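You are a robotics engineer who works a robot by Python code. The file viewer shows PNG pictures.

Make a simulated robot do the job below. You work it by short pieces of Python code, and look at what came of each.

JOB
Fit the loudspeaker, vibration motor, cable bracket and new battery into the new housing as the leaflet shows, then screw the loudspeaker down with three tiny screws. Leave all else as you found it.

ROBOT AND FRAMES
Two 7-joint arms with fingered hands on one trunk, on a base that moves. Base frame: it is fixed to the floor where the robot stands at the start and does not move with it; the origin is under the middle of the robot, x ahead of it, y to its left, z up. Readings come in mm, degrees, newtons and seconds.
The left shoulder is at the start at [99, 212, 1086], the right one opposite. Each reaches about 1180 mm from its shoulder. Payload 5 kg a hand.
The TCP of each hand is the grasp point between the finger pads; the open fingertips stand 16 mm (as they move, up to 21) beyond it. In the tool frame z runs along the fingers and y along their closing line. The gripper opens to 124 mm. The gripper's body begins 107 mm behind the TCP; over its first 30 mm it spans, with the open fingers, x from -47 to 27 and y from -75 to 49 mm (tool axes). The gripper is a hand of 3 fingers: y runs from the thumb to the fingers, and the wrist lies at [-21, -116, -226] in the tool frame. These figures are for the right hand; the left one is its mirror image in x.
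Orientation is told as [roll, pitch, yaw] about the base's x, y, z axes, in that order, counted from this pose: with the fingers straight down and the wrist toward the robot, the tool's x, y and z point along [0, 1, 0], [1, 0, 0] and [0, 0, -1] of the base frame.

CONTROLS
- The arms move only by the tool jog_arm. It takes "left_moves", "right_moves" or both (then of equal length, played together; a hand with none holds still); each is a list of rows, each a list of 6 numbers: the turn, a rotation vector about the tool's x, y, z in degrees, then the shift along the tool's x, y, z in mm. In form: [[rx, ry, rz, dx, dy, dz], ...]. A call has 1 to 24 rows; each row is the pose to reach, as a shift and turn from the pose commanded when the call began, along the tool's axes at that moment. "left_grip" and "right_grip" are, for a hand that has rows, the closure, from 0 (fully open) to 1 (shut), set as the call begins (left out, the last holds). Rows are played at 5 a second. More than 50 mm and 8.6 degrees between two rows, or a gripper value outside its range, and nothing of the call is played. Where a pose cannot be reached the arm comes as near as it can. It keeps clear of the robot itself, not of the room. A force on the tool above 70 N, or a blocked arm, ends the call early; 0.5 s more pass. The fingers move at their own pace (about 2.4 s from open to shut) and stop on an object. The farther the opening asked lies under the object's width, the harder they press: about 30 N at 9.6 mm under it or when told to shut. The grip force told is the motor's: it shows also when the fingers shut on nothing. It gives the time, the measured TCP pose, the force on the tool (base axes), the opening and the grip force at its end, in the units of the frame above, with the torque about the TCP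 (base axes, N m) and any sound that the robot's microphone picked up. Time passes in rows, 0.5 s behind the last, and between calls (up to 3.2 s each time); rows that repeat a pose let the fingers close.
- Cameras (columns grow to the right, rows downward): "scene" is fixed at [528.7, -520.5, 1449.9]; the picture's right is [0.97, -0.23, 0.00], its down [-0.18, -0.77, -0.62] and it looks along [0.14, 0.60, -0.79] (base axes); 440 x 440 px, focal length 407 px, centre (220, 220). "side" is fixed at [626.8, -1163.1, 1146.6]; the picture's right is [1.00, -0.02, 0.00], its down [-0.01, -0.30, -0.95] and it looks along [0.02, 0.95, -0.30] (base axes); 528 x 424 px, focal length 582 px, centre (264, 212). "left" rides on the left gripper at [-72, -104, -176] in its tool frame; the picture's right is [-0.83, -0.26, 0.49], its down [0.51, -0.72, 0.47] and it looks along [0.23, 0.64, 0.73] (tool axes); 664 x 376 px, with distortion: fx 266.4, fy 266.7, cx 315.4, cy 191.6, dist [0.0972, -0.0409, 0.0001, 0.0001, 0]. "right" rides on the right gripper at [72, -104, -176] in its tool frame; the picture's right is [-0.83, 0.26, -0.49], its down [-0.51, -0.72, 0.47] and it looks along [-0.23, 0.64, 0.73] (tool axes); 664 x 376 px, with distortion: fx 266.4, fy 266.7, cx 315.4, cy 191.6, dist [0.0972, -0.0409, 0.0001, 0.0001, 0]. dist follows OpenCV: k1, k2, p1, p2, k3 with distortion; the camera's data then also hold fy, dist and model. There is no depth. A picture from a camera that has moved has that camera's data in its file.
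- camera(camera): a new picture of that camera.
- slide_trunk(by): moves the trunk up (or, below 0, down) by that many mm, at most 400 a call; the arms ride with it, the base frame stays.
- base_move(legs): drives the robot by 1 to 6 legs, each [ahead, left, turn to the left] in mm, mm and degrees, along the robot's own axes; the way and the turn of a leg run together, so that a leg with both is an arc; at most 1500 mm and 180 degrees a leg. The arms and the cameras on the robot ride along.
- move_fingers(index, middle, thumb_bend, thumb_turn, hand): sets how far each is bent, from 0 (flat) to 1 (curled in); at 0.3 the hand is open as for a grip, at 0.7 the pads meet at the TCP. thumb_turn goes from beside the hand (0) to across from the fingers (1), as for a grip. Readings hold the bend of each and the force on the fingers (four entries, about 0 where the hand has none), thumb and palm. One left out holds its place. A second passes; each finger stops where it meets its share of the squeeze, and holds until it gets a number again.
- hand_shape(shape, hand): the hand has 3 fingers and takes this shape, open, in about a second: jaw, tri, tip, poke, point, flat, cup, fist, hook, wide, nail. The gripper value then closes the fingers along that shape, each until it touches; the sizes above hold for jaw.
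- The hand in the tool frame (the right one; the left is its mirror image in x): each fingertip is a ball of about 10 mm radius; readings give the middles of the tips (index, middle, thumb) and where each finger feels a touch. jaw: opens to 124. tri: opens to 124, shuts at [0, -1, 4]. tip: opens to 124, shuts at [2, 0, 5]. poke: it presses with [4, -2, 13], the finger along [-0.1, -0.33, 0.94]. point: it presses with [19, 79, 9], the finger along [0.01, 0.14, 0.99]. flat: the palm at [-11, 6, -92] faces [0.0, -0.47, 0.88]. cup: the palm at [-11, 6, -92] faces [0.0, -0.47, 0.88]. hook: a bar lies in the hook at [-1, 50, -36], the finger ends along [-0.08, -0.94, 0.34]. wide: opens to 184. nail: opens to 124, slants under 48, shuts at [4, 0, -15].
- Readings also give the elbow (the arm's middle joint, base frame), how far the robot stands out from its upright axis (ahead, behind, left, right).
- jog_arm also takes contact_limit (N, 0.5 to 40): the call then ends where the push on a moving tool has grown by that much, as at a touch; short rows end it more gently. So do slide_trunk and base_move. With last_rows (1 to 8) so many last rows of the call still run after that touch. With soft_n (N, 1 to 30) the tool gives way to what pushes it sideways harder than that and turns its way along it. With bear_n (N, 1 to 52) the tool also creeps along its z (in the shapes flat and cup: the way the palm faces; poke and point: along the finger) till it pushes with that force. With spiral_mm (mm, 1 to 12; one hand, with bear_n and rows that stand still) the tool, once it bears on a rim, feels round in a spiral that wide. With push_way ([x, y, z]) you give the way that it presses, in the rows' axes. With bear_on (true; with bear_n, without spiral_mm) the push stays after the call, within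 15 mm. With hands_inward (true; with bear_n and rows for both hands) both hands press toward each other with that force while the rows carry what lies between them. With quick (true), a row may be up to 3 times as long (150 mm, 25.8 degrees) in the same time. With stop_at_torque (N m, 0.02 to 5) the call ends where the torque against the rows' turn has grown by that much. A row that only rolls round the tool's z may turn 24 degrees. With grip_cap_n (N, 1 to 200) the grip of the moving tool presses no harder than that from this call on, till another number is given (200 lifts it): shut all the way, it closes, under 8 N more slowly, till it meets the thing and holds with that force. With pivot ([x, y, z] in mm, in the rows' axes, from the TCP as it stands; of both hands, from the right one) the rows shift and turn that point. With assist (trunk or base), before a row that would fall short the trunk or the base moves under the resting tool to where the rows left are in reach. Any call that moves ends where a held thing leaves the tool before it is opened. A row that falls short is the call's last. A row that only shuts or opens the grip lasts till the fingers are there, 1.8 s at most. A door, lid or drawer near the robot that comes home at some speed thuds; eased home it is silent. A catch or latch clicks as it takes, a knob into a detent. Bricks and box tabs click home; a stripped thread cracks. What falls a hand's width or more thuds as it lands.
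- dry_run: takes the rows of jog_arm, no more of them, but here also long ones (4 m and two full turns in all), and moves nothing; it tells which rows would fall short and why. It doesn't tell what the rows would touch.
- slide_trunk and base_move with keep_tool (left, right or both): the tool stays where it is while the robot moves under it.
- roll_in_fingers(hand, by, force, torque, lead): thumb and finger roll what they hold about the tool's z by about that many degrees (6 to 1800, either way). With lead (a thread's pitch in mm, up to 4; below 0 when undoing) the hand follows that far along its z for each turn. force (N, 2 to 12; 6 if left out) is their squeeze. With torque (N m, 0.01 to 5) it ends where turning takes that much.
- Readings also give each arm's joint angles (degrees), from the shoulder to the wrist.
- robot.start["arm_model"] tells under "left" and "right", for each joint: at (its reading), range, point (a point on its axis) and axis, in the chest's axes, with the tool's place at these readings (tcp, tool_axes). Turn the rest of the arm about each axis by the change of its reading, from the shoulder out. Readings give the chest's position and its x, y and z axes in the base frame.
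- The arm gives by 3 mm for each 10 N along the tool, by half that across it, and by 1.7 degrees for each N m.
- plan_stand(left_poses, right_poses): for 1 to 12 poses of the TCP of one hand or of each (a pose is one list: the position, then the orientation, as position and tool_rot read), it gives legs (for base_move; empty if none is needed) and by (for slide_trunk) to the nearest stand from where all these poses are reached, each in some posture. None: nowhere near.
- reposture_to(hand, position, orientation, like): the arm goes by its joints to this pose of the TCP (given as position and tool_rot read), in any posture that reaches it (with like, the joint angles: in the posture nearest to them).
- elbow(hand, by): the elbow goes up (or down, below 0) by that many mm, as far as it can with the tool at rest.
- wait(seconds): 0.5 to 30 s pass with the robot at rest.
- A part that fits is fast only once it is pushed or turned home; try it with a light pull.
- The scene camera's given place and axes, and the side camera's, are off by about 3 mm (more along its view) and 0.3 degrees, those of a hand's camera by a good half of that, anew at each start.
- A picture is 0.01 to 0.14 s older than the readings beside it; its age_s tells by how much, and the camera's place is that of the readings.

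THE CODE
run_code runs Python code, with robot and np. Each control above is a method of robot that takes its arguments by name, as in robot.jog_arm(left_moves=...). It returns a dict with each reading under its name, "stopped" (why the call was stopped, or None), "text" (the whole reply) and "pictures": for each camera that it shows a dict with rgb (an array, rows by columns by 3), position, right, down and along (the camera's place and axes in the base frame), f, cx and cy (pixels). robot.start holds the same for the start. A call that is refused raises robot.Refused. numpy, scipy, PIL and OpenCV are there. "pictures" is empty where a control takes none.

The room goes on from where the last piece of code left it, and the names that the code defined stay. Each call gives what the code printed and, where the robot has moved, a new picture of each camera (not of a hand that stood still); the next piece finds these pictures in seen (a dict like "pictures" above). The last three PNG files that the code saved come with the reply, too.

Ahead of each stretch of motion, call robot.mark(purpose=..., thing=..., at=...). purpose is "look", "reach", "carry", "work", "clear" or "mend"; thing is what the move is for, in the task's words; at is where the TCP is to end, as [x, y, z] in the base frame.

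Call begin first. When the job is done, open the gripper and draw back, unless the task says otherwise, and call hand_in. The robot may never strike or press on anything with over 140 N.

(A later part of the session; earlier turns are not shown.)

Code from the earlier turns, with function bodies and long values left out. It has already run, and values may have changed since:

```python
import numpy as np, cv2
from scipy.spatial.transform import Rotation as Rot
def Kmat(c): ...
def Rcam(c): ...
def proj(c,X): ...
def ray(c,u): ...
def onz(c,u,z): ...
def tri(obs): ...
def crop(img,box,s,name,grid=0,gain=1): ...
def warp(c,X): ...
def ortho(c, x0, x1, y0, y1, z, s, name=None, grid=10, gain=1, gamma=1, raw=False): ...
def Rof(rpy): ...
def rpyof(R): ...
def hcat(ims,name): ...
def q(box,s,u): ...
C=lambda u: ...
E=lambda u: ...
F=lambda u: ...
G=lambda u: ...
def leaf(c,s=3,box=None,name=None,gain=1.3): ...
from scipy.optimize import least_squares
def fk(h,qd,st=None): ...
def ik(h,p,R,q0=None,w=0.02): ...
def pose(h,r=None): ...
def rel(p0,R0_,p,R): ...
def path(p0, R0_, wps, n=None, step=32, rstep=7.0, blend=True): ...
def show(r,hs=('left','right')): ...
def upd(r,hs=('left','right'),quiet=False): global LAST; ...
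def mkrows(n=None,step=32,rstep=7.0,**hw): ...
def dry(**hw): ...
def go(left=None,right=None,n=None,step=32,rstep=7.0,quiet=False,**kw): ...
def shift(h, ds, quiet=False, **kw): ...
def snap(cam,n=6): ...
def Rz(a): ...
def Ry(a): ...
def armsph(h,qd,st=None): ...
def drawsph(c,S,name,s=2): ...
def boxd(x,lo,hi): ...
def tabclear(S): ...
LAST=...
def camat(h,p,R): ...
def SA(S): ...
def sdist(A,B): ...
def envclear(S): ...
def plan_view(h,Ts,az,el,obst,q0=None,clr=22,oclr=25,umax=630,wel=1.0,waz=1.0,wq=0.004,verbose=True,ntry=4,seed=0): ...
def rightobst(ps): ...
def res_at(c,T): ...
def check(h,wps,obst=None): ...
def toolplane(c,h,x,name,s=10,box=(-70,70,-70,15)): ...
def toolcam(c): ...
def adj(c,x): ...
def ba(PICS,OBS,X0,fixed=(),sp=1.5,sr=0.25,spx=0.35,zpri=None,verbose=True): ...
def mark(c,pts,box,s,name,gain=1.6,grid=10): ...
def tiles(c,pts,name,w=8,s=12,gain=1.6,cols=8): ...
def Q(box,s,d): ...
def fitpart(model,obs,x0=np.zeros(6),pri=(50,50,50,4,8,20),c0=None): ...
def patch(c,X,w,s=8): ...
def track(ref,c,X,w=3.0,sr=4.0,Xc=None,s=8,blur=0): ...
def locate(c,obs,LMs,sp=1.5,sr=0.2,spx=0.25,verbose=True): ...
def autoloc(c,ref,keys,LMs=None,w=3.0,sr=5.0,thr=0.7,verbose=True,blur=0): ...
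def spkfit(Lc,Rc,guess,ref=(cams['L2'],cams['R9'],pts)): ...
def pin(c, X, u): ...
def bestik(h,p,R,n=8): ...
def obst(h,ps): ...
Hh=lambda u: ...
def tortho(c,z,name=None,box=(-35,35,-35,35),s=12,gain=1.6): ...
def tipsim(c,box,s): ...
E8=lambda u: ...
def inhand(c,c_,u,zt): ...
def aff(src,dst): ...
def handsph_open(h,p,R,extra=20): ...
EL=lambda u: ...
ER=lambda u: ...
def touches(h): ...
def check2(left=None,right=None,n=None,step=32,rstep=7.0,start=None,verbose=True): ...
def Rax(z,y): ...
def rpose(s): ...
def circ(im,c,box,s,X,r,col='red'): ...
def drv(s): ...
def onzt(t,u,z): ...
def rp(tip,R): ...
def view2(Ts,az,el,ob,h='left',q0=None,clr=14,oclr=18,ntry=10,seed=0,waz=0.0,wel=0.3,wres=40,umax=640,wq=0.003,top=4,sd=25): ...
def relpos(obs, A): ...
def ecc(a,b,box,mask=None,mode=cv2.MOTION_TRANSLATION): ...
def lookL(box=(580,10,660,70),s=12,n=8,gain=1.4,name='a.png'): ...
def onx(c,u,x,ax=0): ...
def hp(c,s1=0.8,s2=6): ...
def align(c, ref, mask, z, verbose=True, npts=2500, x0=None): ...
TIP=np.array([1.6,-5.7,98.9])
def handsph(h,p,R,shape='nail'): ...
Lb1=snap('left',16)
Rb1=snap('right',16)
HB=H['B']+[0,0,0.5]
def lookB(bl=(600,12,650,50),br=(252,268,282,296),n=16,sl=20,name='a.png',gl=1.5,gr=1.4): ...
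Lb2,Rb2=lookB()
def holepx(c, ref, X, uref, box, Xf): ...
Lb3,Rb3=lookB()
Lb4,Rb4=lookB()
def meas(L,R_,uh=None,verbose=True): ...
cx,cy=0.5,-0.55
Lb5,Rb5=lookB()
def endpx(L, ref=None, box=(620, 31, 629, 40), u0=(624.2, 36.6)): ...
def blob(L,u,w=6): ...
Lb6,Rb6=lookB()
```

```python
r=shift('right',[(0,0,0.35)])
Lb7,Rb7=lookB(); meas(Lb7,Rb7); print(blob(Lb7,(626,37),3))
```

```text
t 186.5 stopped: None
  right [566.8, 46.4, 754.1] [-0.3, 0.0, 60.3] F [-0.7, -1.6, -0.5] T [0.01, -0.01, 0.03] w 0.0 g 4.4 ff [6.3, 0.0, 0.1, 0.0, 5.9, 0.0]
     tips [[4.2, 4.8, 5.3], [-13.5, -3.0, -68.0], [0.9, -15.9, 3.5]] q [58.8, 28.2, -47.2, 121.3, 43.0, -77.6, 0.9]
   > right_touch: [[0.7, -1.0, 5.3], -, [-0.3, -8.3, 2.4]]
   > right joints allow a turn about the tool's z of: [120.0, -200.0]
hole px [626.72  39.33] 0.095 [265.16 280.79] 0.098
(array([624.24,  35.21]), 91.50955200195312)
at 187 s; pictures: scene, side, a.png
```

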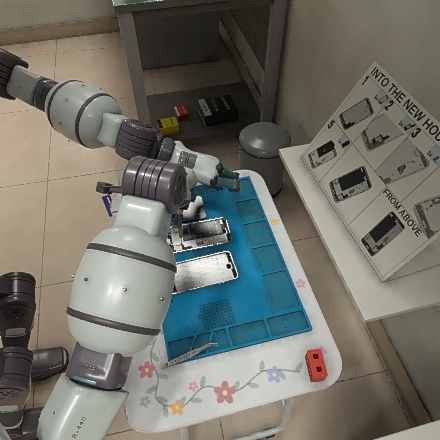

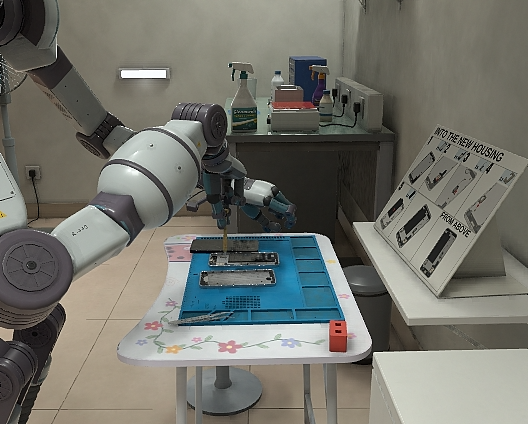

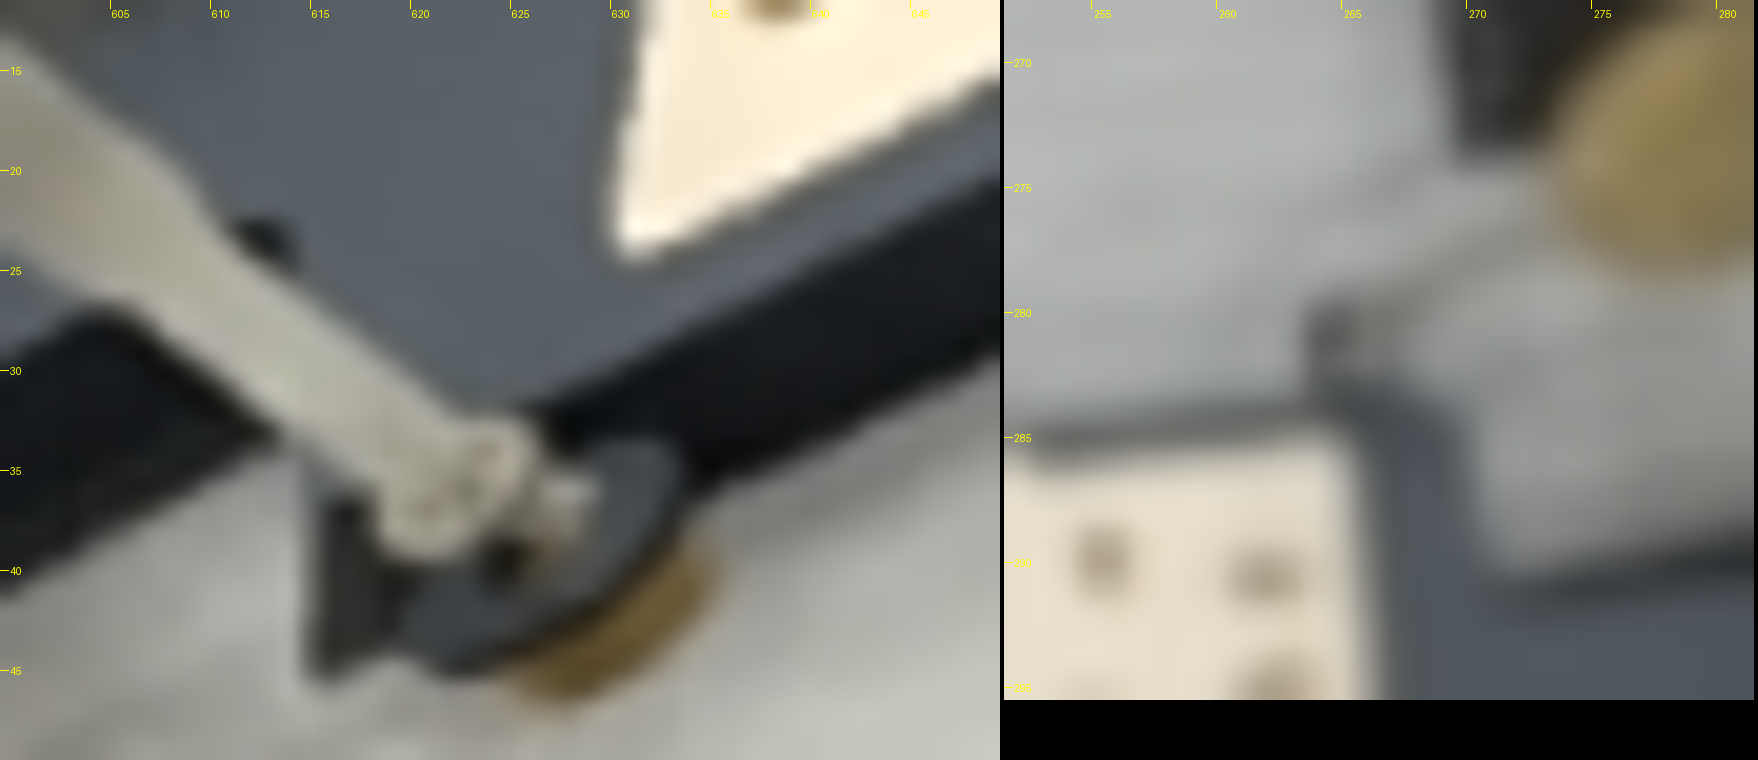

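```python
r=shift('right',[(0,0,0.4)])
Lb8,Rb8=lookB(); meas(Lb8,Rb8); print(blob(Lb8,(626,37),3))
```

```text
t 187.0 stopped: None
  right [566.6, 46.4, 754.8] [-0.3, 0.0, 60.3] F [0.4, -0.1, -0.7] T [-0.01, -0.01, 0.03] w 0.0 g 4.3 ff [6.3, 0.0, 0.0, 0.0, 5.9, 0.0]
     tips [[4.2, 4.8, 5.3], [-13.5, -3.0, -68.0], [0.9, -15.9, 3.5]] q [58.8, 28.2, -47.1, 121.4, 43.0, -77.7, 0.9]
   > right_touch: [[0.3, -0.3, 5.6], -, [-1.0, -7.8, 3.6]]
   > right joints allow a turn about the tool's z of: [120.0, -200.0]
hole px [626.77  39.3 ] 0.106 [264.87 280.91] 0.095
(array([625.26,  35.75]), 143.85719299316406)
at 187 s; pictures: scene, side, a.png
```

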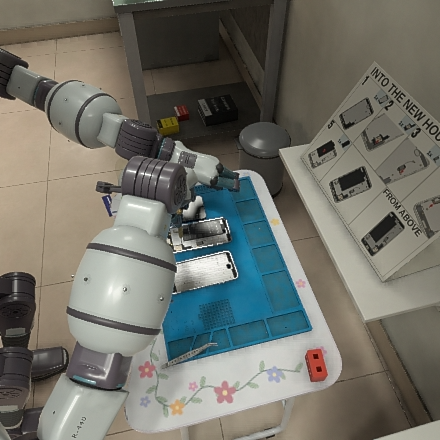

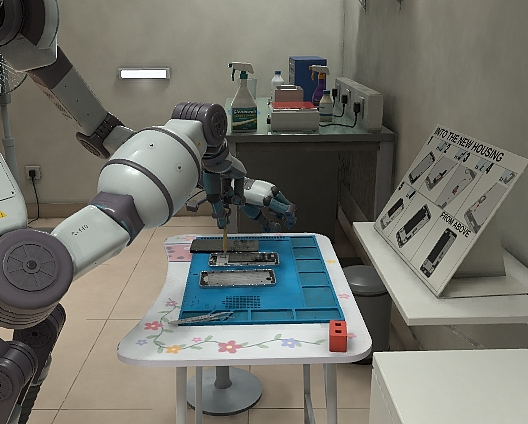

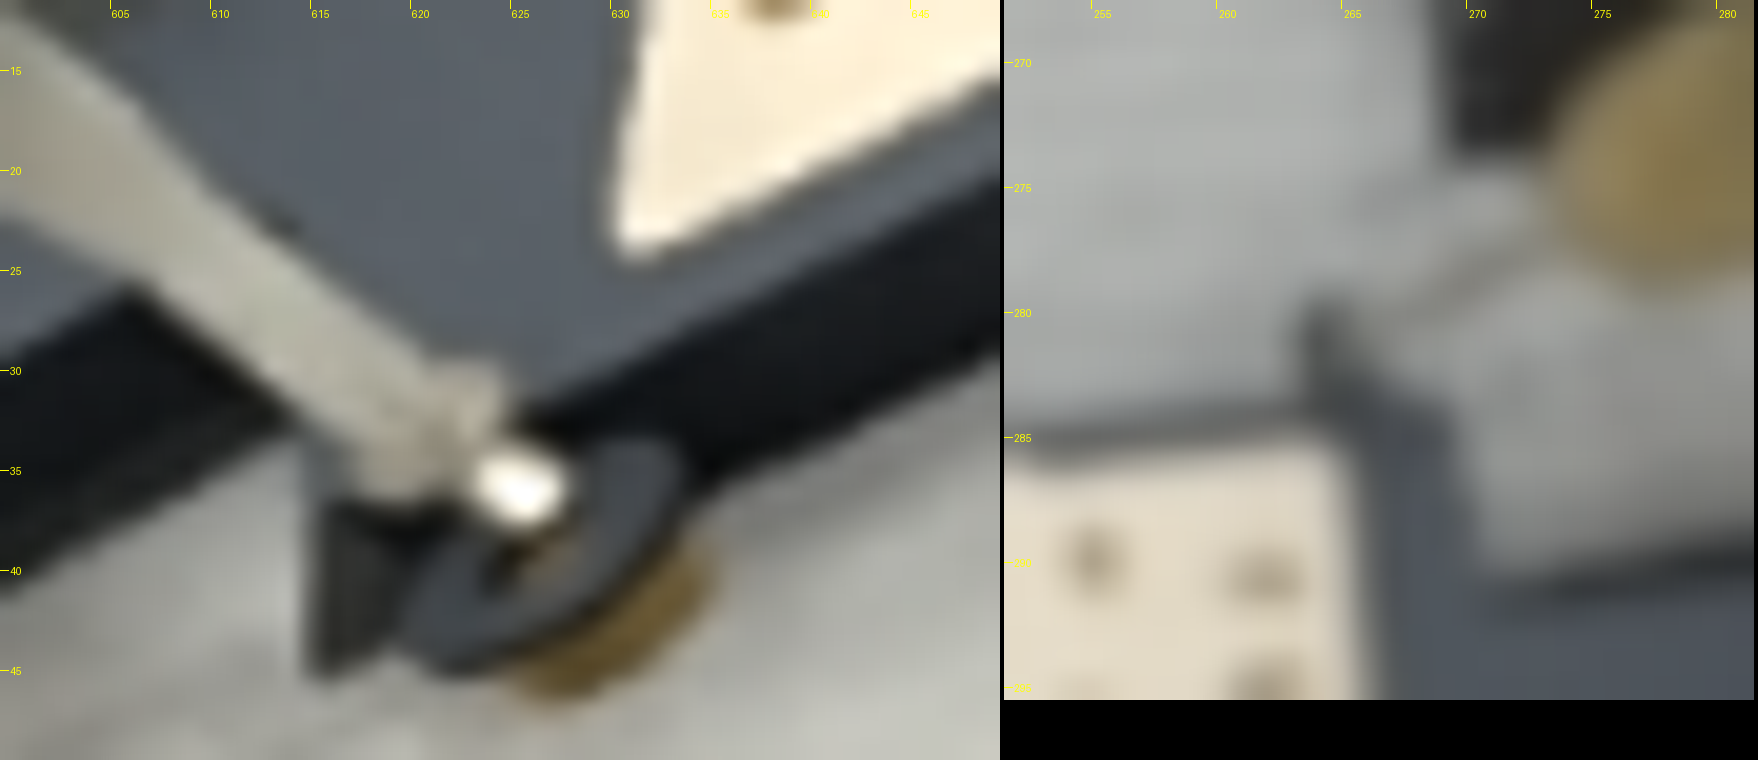

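```python
from scipy.ndimage import map_coordinates as mc
def trk(a,b,box,fn,init=(0,0),rng=3):
    A_=fn(a); B_=fn(b); g=np.stack(np.meshgrid(np.arange(box[0],box[2]),np.arange(box[1],box[3])),-1).reshape(-1,2)
    t=A_[g[:,1],g[:,0]]; t=(t-t.mean())/t.std()
    def f(x):
        v=mc(B_,[g[:,1]+x[1],g[:,0]+x[0]],order=1,mode='nearest'); return (v-v.mean())/v.std()-t
    best=min((np.sum(f((init[0]+i,init[1]+j))**2),init[0]+i,init[1]+j) for i in range(-rng,rng+1) for j in range(-rng,rng+1))
    s=least_squares(f,np.array(best[1:],float)+0.05,jac='3-point',diff_step=None); return s.x
def brass(c):
    a=np.asarray(c['rgb'],np.float32); return cv2.GaussianBlur(a[...,0]-a[...,2],(0,0),0.8)
def tipR(R_): return np.array([266.6,280.2])+1.24*trk(Rb1,R_,(270,264,286,283),brass)
for nm,R_ in (('2',Rb2),('3',Rb3),('4',Rb4),('5',Rb5),('6',Rb6),('7',Rb7),('8',Rb8)): print(nm,tipR(R_))
BL=np.array([601.9,24.9])-blob(Lb1,(607,28),4)[0]
def meas(L,R_,ub,w=3):
    uL,eL=holepx(L,Lb1,HB,(627.1,35.5),(624,10,645,30),653.7); uR,eR=holepx(R_,Rb1,HB,(262.9,286.5),(242,289,268,310),653.7)
    b,v=blob(L,ub,w); d,e=relpos([(L,uL,b+BL),(R_,uR,tipR(R_))],HB); print('hole',uL.round(2),uR.round(2),'blob',b.round(2),round(v),'head offset',d.round(2),e[0]); return d
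for L,R_,u in ((Lb1,Rb1,(607,28)),(Lb2,Rb2,(623,35)),(Lb3,Rb3,(623,35)),(Lb4,Rb4,(626,38)),(Lb5,Rb5,(627,35)),(Lb8,Rb8,(625,36))): meas(L,R_,u)
```

```text
2 [266.72 280.22]
3 [266.73 280.23]
4 [266.79 280.29]
5 [266.38 280.72]
6 [266.26 280.2 ]
7 [266.2  280.13]
8 [266.39 280.75]
hole [627.13  35.45] [262.91 286.47] blob [606.72  27.74] 180 head offset [-0.03  3.7  12.22] [ 0.29 -0.14]
hole [626.41  38.98] [264.9 280.1] blob [623.02  35.46] 150 head offset [ 0.58 -0.99  3.58] [ 0.11 -0.08]
hole [626.24  39.09] [265.4  281.05] blob [623.21  35.44] 147 head offset [-0.07 -0.1   4.22] [ 0.25 -0.12]
hole [626.35  39.49] [266.21 281.05] blob [626.6   38.84] 166 head offset [-0.21  0.24  2.57] [ 0.39 -0.12]
hole [626.61  39.1 ] [265.27 279.77] blob [626.81  34.99] 142 head offset [ 0.1  -1.55  2.63] [ 0.06 -0.05]
hole [626.77  39.3 ] [264.87 280.91] blob [625.21  35.69] 144 head offset [ 0.18 -0.68  3.48] [-0.39  0.15]
at 187 s; pictures: none, as the robot has not moved
```

```python
r=shift('right',[(-0.1,0.55,-0.15)])
Lb9,Rb9=lookB(); d=meas(Lb9,Rb9,(625.5,37))
```

```text
t 187.9 stopped: None
  right [565.4, 47.6, 754.5] [-0.3, 0.0, 60.3] F [-0.1, -0.2, -0.6] T [0.02, -0.02, -0.04] w 0.0 g 4.8 ff [6.3, 0.0, 0.0, 0.0, 6.0, 0.0]
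     tips [[4.2, 4.8, 5.3], [-13.5, -3.0, -68.0], [0.9, -15.9, 3.5]] q [58.8, 28.1, -47.2, 121.4, 42.9, -77.8, 1.0]
   > right_touch: [[0.4, -0.7, 4.7], -, [-0.6, -8.1, 4.2]]
   > right joints allow a turn about the tool's z of: [120.0, -200.0]
hole [626.75  39.31] [264.95 281.33] blob [624.85  36.08] 149 head offset [ 0.13 -0.32  3.68] [-0.44  0.15]
at 188 s; pictures: scene, side, a.png
```

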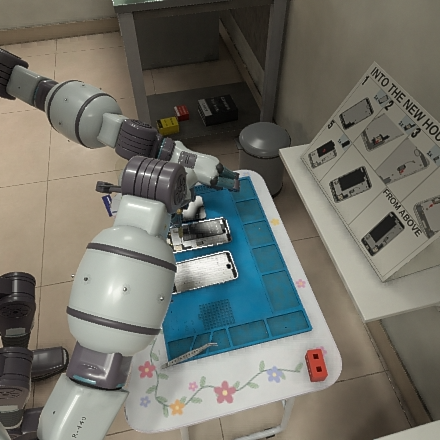

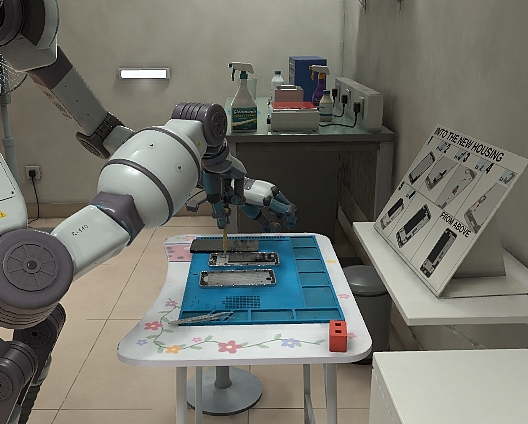

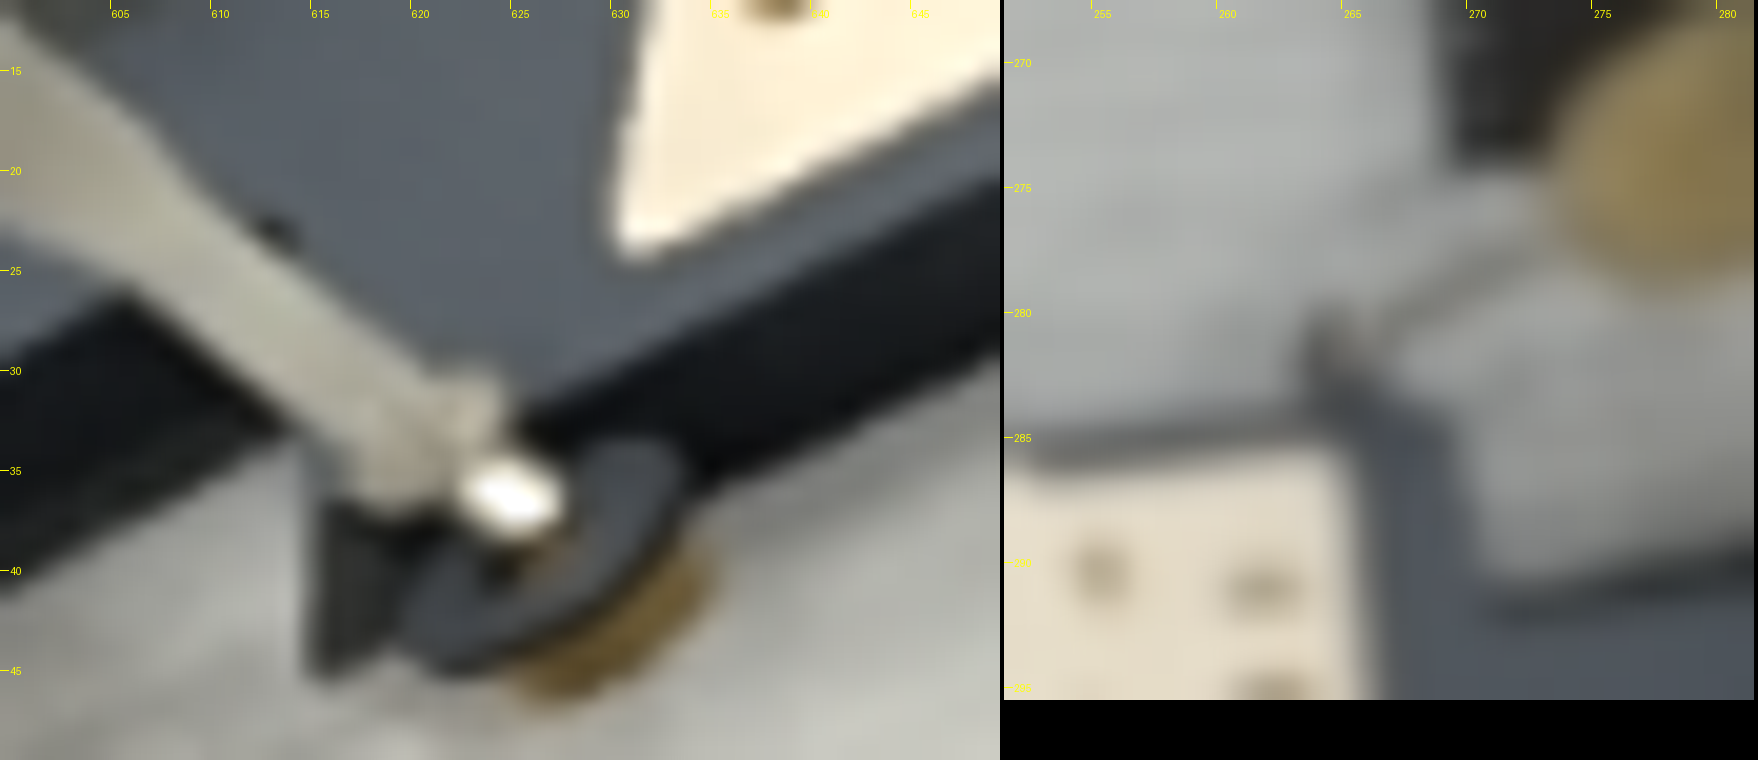

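```python
r=shift('right',[(0,0.1,-0.45),(0,0.15,-0.9)])
Lb10,Rb10=lookB(); d=meas(Lb10,Rb10,(625.5,37.5))
```

```text
t 188.5 stopped: None
  right [565.5, 47.8, 754.2] [-0.3, 0.0, 60.3] F [-0.1, 1.0, 0.7] T [0.01, -0.01, 0.02] w 0.0 g 4.7 ff [6.3, 0.0, 0.0, 0.0, 6.1, 0.0]
     tips [[4.2, 4.8, 5.3], [-13.5, -3.0, -68.0], [0.9, -15.9, 3.5]] q [58.7, 28.1, -47.3, 121.4, 42.8, -77.7, 1.0]
   > right_touch: [[-0.1, -1.1, 4.7], -, [-0.8, -7.9, 3.5]]
   > right joints allow a turn about the tool's z of: [120.0, -200.0]
hole [626.83  39.13] [265.89 281.91] blob [628.36  38.38] 148 head offset [-0.62  0.66  2.69] [ 0.03 -0.04]
at 189 s; pictures: scene, side, a.png
```

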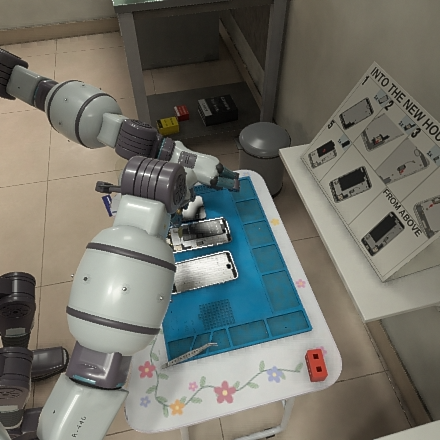

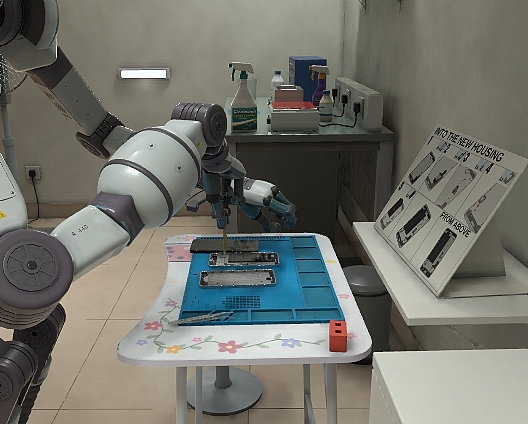

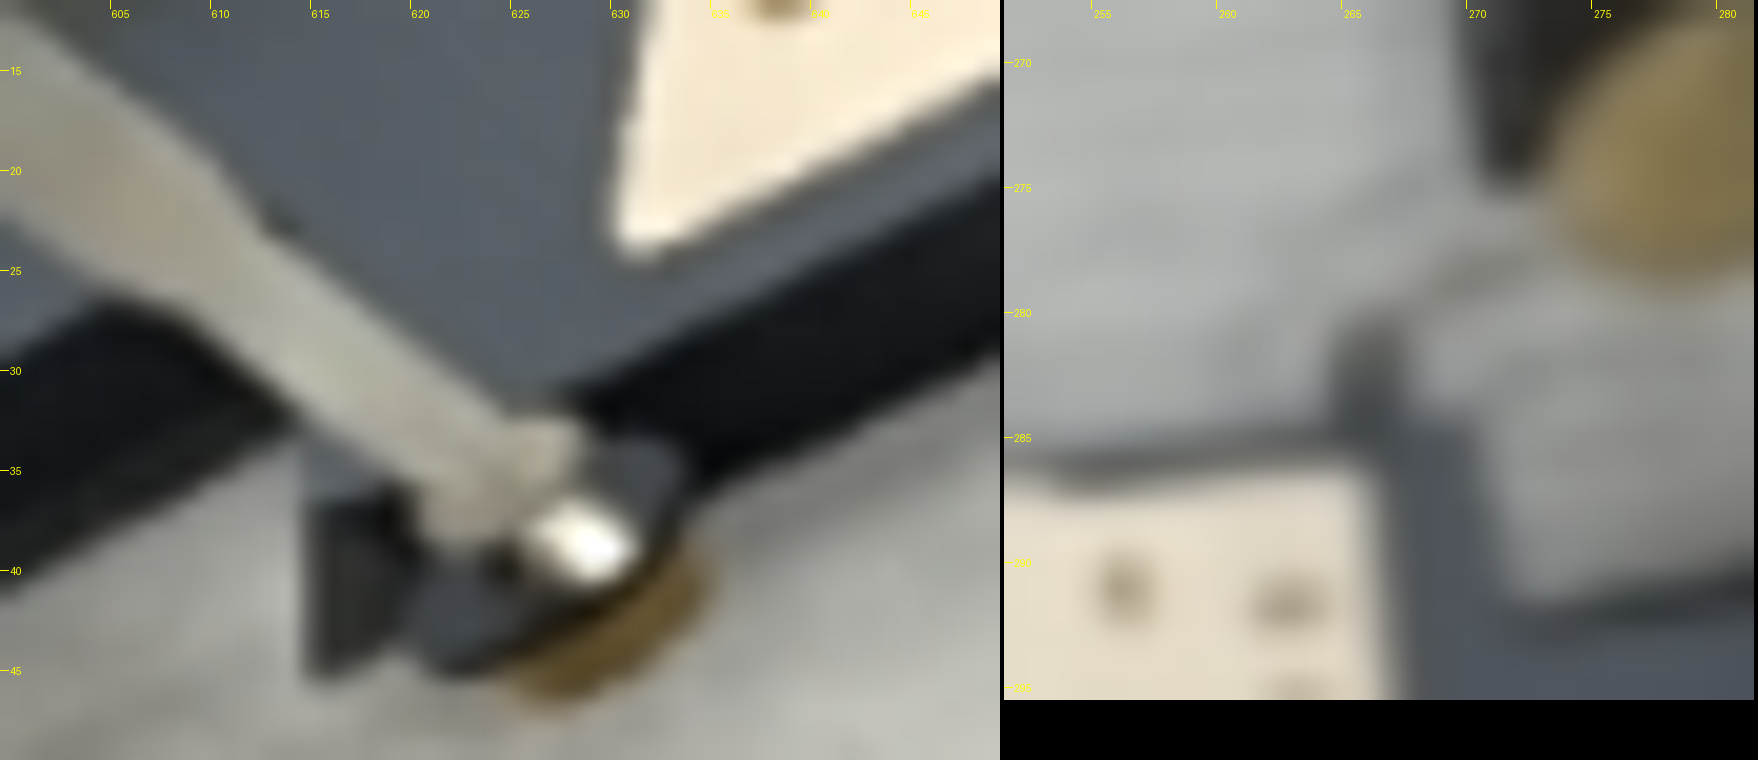

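```python
def jac(h,qd):
    p0,R0_,_=fk(h,qd); J=[]
    for i in range(7):
        d=np.zeros(7); d[i]=0.01; p,R,_=fk(h,np.array(qd)+d); w=Rot.from_matrix(R@R0_.T).as_rotvec()
        J.append(np.r_[(p+R@TIP)-(p0+R0_@TIP),np.degrees(w)]/0.01)
    return np.array(J).T
J=jac('right',LAST['right_joint angles']); Jp=np.linalg.pinv(J)
print('mm/deg',J[:3].round(1)); print('dq per -1deg yaw',(Jp@[0,0,0,0,0,-1]).round(3)); print('dq per mm',Jp[:,:3].T.round(3))
def step(d,yaw=-3.0,n=2,**kw):
    p,R=pose('right'); rows=[]
    for k in range(1,n+1):
        rows.append([float(x) for x in np.r_[R.T@np.array([0,0,yaw*k/n]),R.T@(np.array(d,float)*k/n)]])
    return upd(robot.jog_arm(right_moves=rows,pivot=[float(x) for x in TIP],**kw),('right',))
```

```text
mm/deg [[  9.4   2.1   7.9  -3.3  -5.3   2.7  -1.5]
 [ -0.  -12.2  -2.6   4.2   2.7   5.    1.2]
 [  8.4  -3.9   5.8   6.6   0.3   1.9   0.2]]
dq per -1deg yaw [-0.23 -0.11  0.08  0.21 -0.83 -0.19  0.97]
dq per mm [[ 0.07 -0.03  0.02 -0.13  0.06  0.03 -0.07]
 [ 0.03 -0.11 -0.06 -0.04 -0.08 -0.04  0.05]
 [ 0.07 -0.01  0.03  0.06  0.05 -0.1   0.05]]
at 189 s; pictures: none, as the robot has not moved
```

```python
r=step((0.5,-0.5,1.1),-4)
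Lb11,Rb11=lookB(); d=meas(Lb11,Rb11,(625,36),5)
```

```text
t 189.9 stopped: None
  right [567.1, 46.7, 754.8] [-0.2, -0.1, 56.3] F [0.1, 0.4, -0.2] T [0.01, 0.01, -0.03] w 0.0 g 4.3 ff [6.3, 0.1, 0.0, 0.0, 6.0, 0.1]
     tips [[4.2, 4.8, 5.3], [-13.5, -3.0, -68.0], [0.9, -15.9, 3.5]] q [57.9, 27.7, -46.8, 122.2, 39.8, -78.6, 4.8]
   > right_touch: [[0.4, -0.8, 4.8], -, [-1.2, -7.8, 3.9]]
   > right joints allow a turn about the tool's z of: [120.0, -210.0]
hole [627.01  39.12] [265.04 282.24] blob [625.98  37.62] 153 head offset [-0.21  0.63  3.52] [-0.23  0.02]
at 190 s; pictures: scene, right, side, a.png
```

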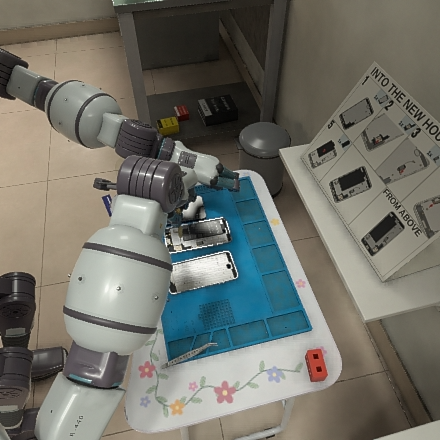

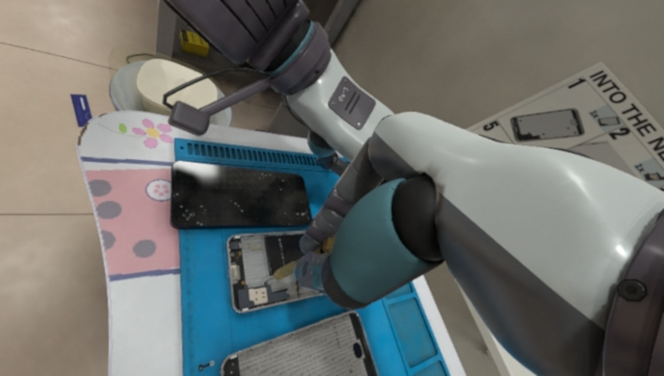

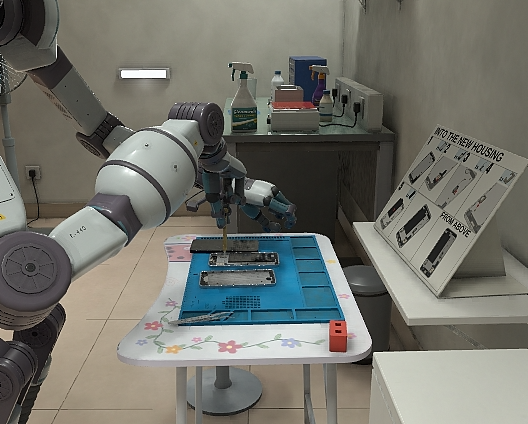

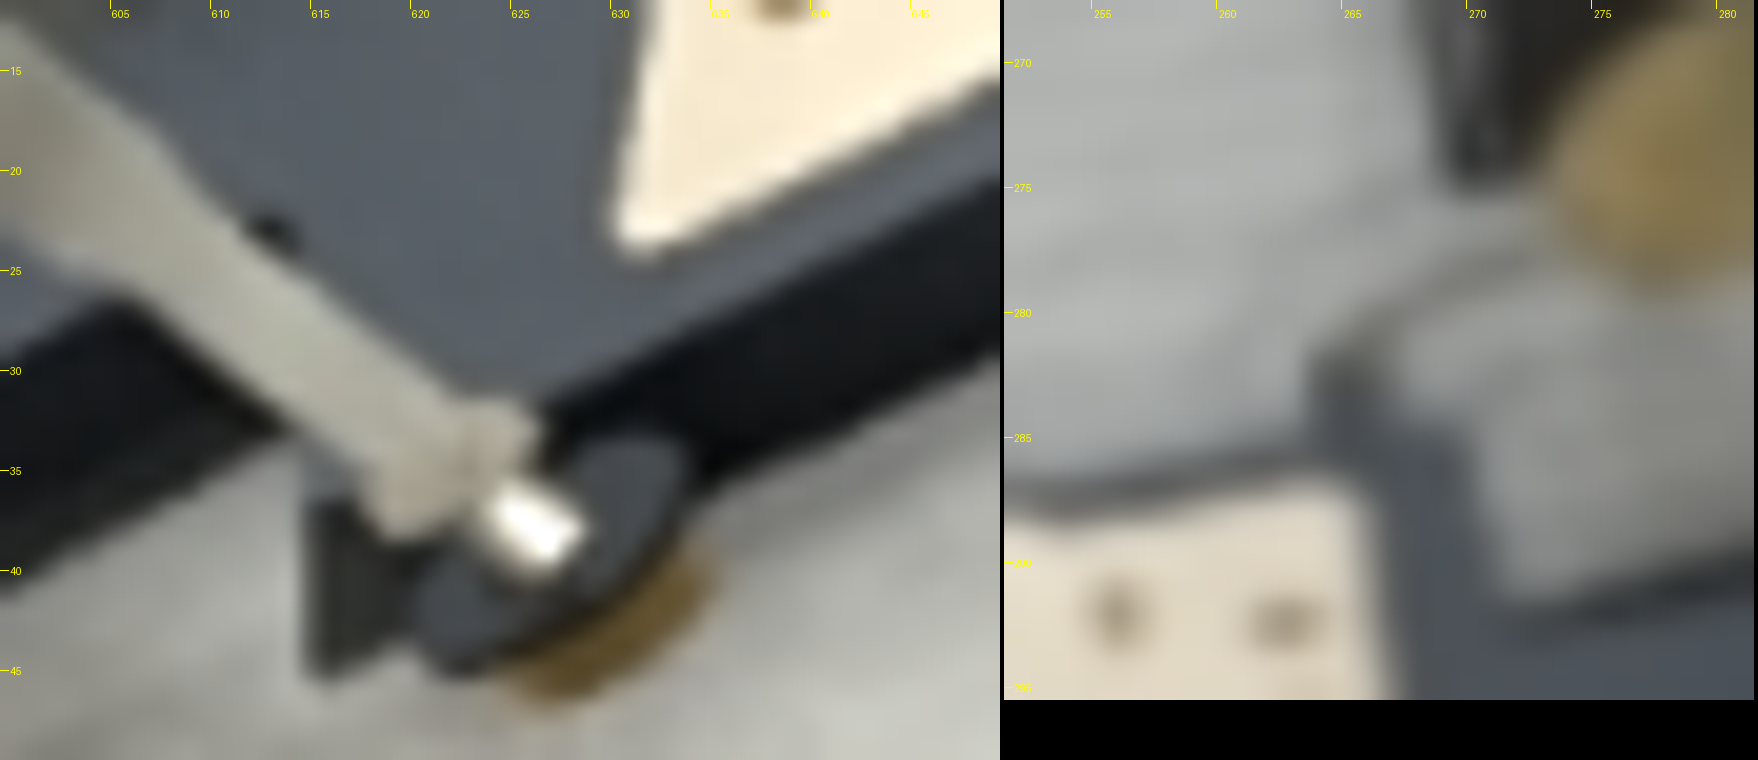

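```python
r=step((0.2,-0.6,-0.4),-3)
Lb12,Rb12=lookB(); d=meas(Lb12,Rb12,(625.5,37),4)
```

```text
t 190.7 stopped: None
  right [566.2, 45.1, 754.2] [0.0, 0.0, 53.2] F [0.7, 0.9, 0.4] T [0.02, -0.02, -0.01] w 0.0 g 4.1 ff [6.4, 0.1, 0.0, 0.0, 6.0, 0.1]
     tips [[4.2, 4.8, 5.3], [-13.5, -3.0, -68.0], [0.9, -15.9, 3.5]] q [57.2, 27.3, -46.5, 122.8, 37.3, -79.3, 7.7]
   > right_touch: [[-0.5, -1.1, 5.7], -, [-1.1, -7.6, 4.7]]
   > right joints allow a turn about the tool's z of: [120.0, -210.0]
hole [627.12  39.42] [264.49 280.28] blob [625.58  35.68] 146 head offset [ 0.49 -1.48  2.9 ] [-0.01 -0.01]
at 191 s; pictures: scene, right, side, a.png
```

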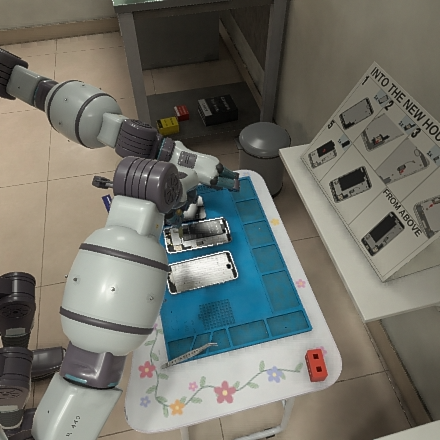

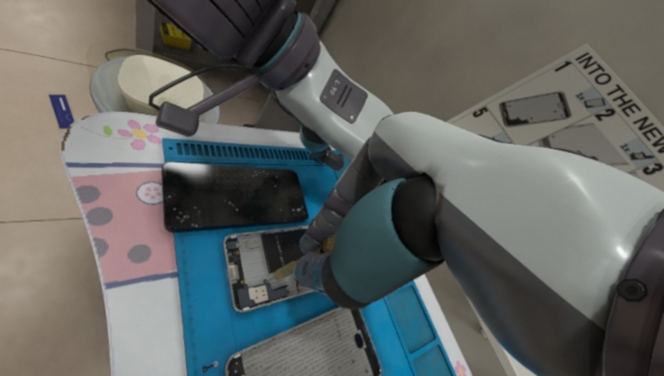

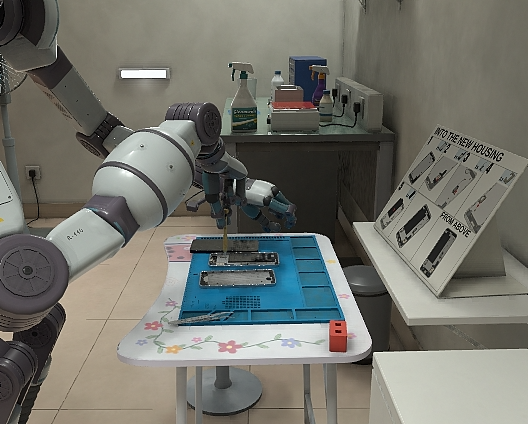

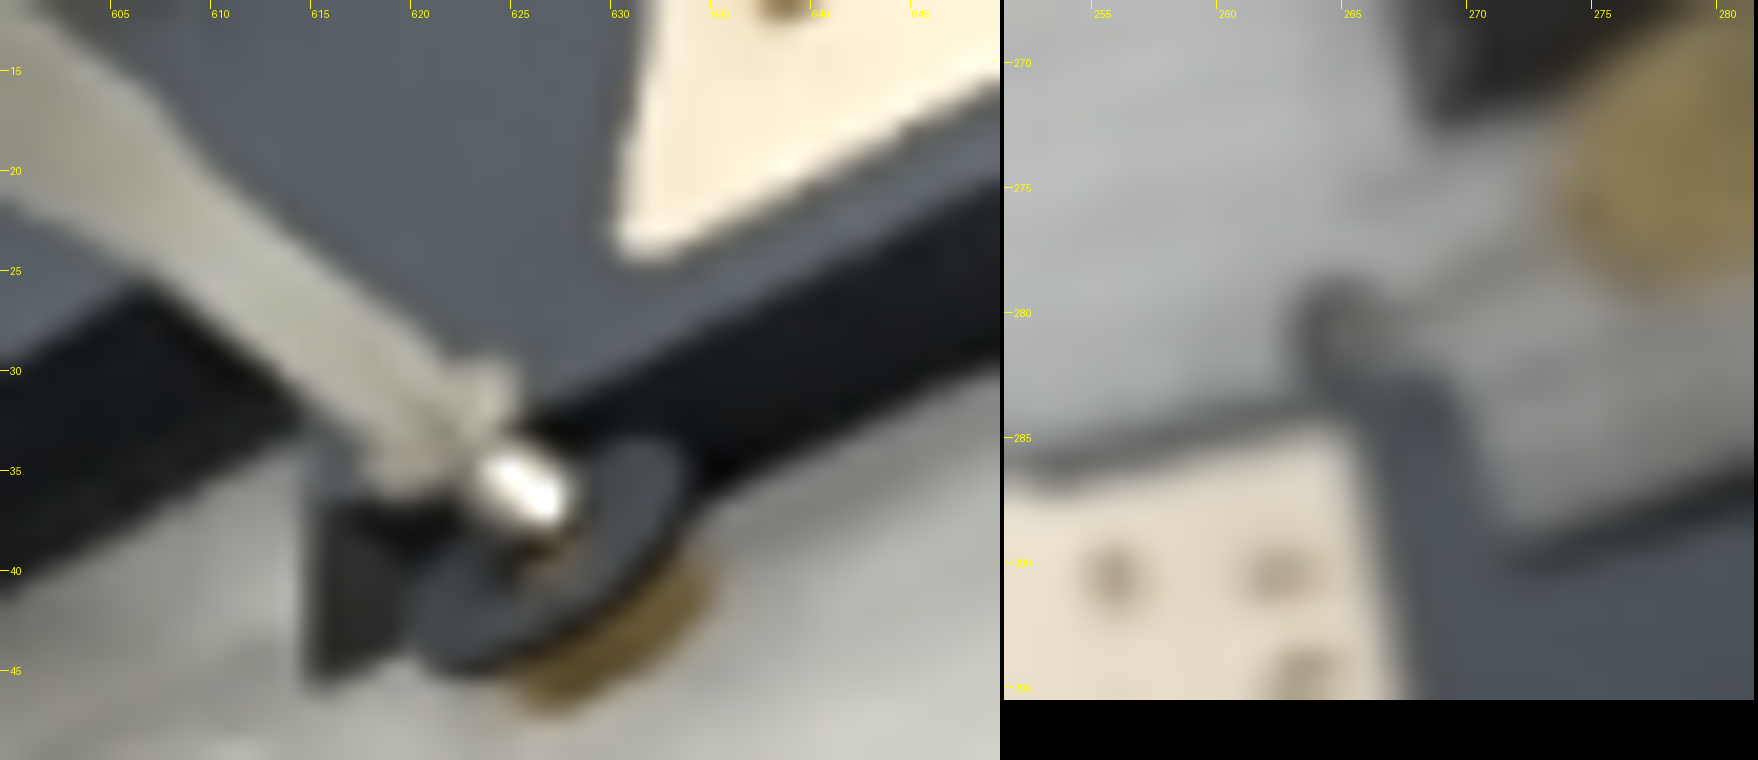

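```python
r=shift('right',[(-0.25,0.6,0),(-0.45,1.1,-0.1)])
Lb13,Rb13=lookB(); d=meas(Lb13,Rb13,(626,37.5),4)
```

```text
t 191.3 stopped: None
  right [565.3, 46.2, 753.0] [0.0, 0.0, 53.3] F [0.5, 1.0, -1.0] T [-0.05, -0.01, 0.0] w 0.0 g 4.7 ff [6.3, 0.0, 0.0, 0.0, 6.0, 0.0]
     tips [[4.2, 4.8, 5.3], [-13.5, -3.0, -68.0], [0.9, -15.9, 3.5]] q [57.2, 27.2, -46.6, 122.7, 37.2, -79.3, 7.6]
   > right_touch: [[0.5, -1.0, 4.4], -, [-1.9, -7.0, 4.8]]
   > right joints allow a turn about the tool's z of: [120.0, -210.0]
hole [627.16  39.09] [264.79 281.07] blob [626.23  36.45] 147 head offset [ 0.17 -0.7   2.91] [ 0.08 -0.06]
at 191 s; pictures: scene, side, a.png
```

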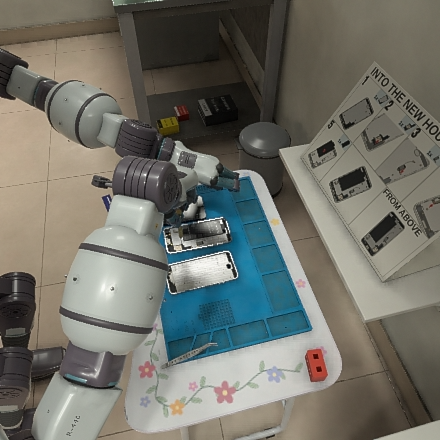

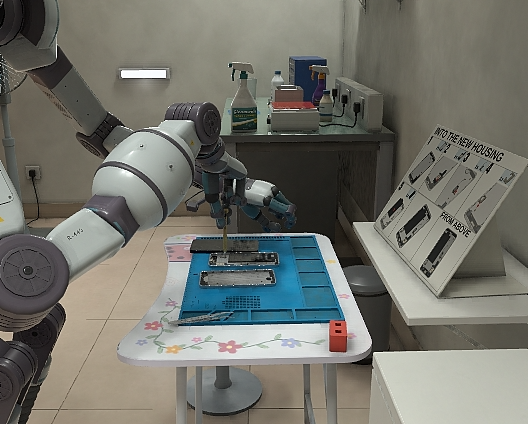

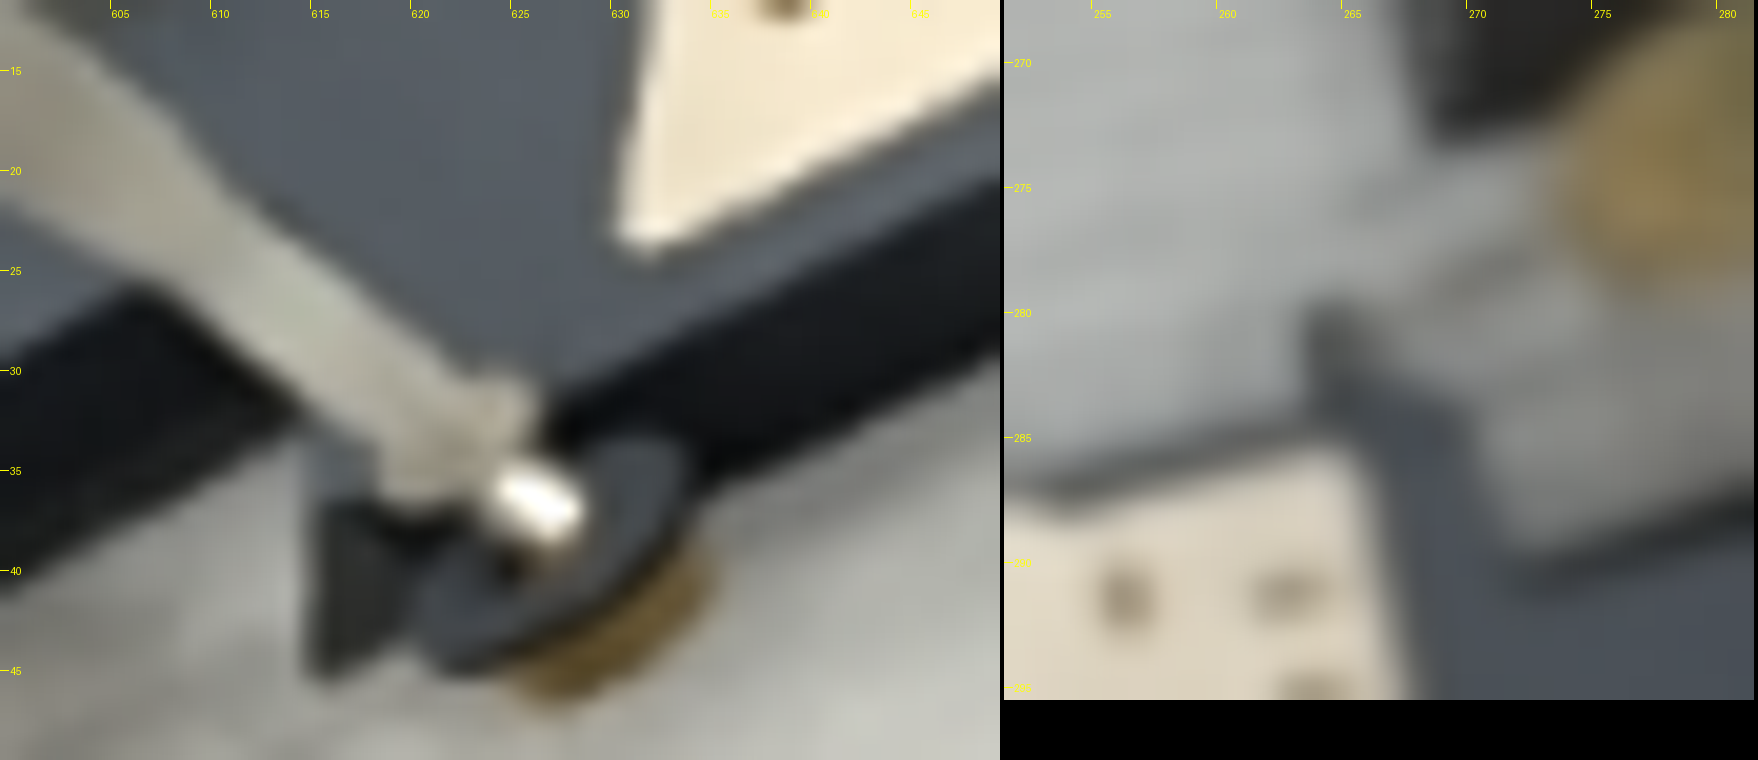

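```python
r=shift('right',[(-0.1,0.5,-0.1)])
Lb14,Rb14=lookB(); d=meas(Lb14,Rb14,(626,37.5),4)
```

```text
t 191.6 stopped: None
  right [565.3, 46.1, 753.0] [0.0, 0.0, 53.3] F [-0.5, 0.7, -0.7] T [0.0, 0.04, 0.02] w 0.0 g 4.5 ff [6.4, 0.1, 0.0, 0.0, 5.9, 0.0]
     tips [[4.2, 4.8, 5.3], [-13.5, -3.0, -68.0], [0.9, -15.9, 3.5]] q [57.2, 27.2, -46.6, 122.7, 37.2, -79.3, 7.6]
   > right_touch: [[0.6, -0.2, 5.3], -, [-0.9, -7.0, 4.2]]
   > right joints allow a turn about the tool's z of: [120.0, -210.0]
hole [627.09  38.97] [264.87 281.79] blob [625.67  38.57] 150 head offset [0.28 0.08 2.68] [ 0.27 -0.12]
at 192 s; pictures: scene, side, a.png
```

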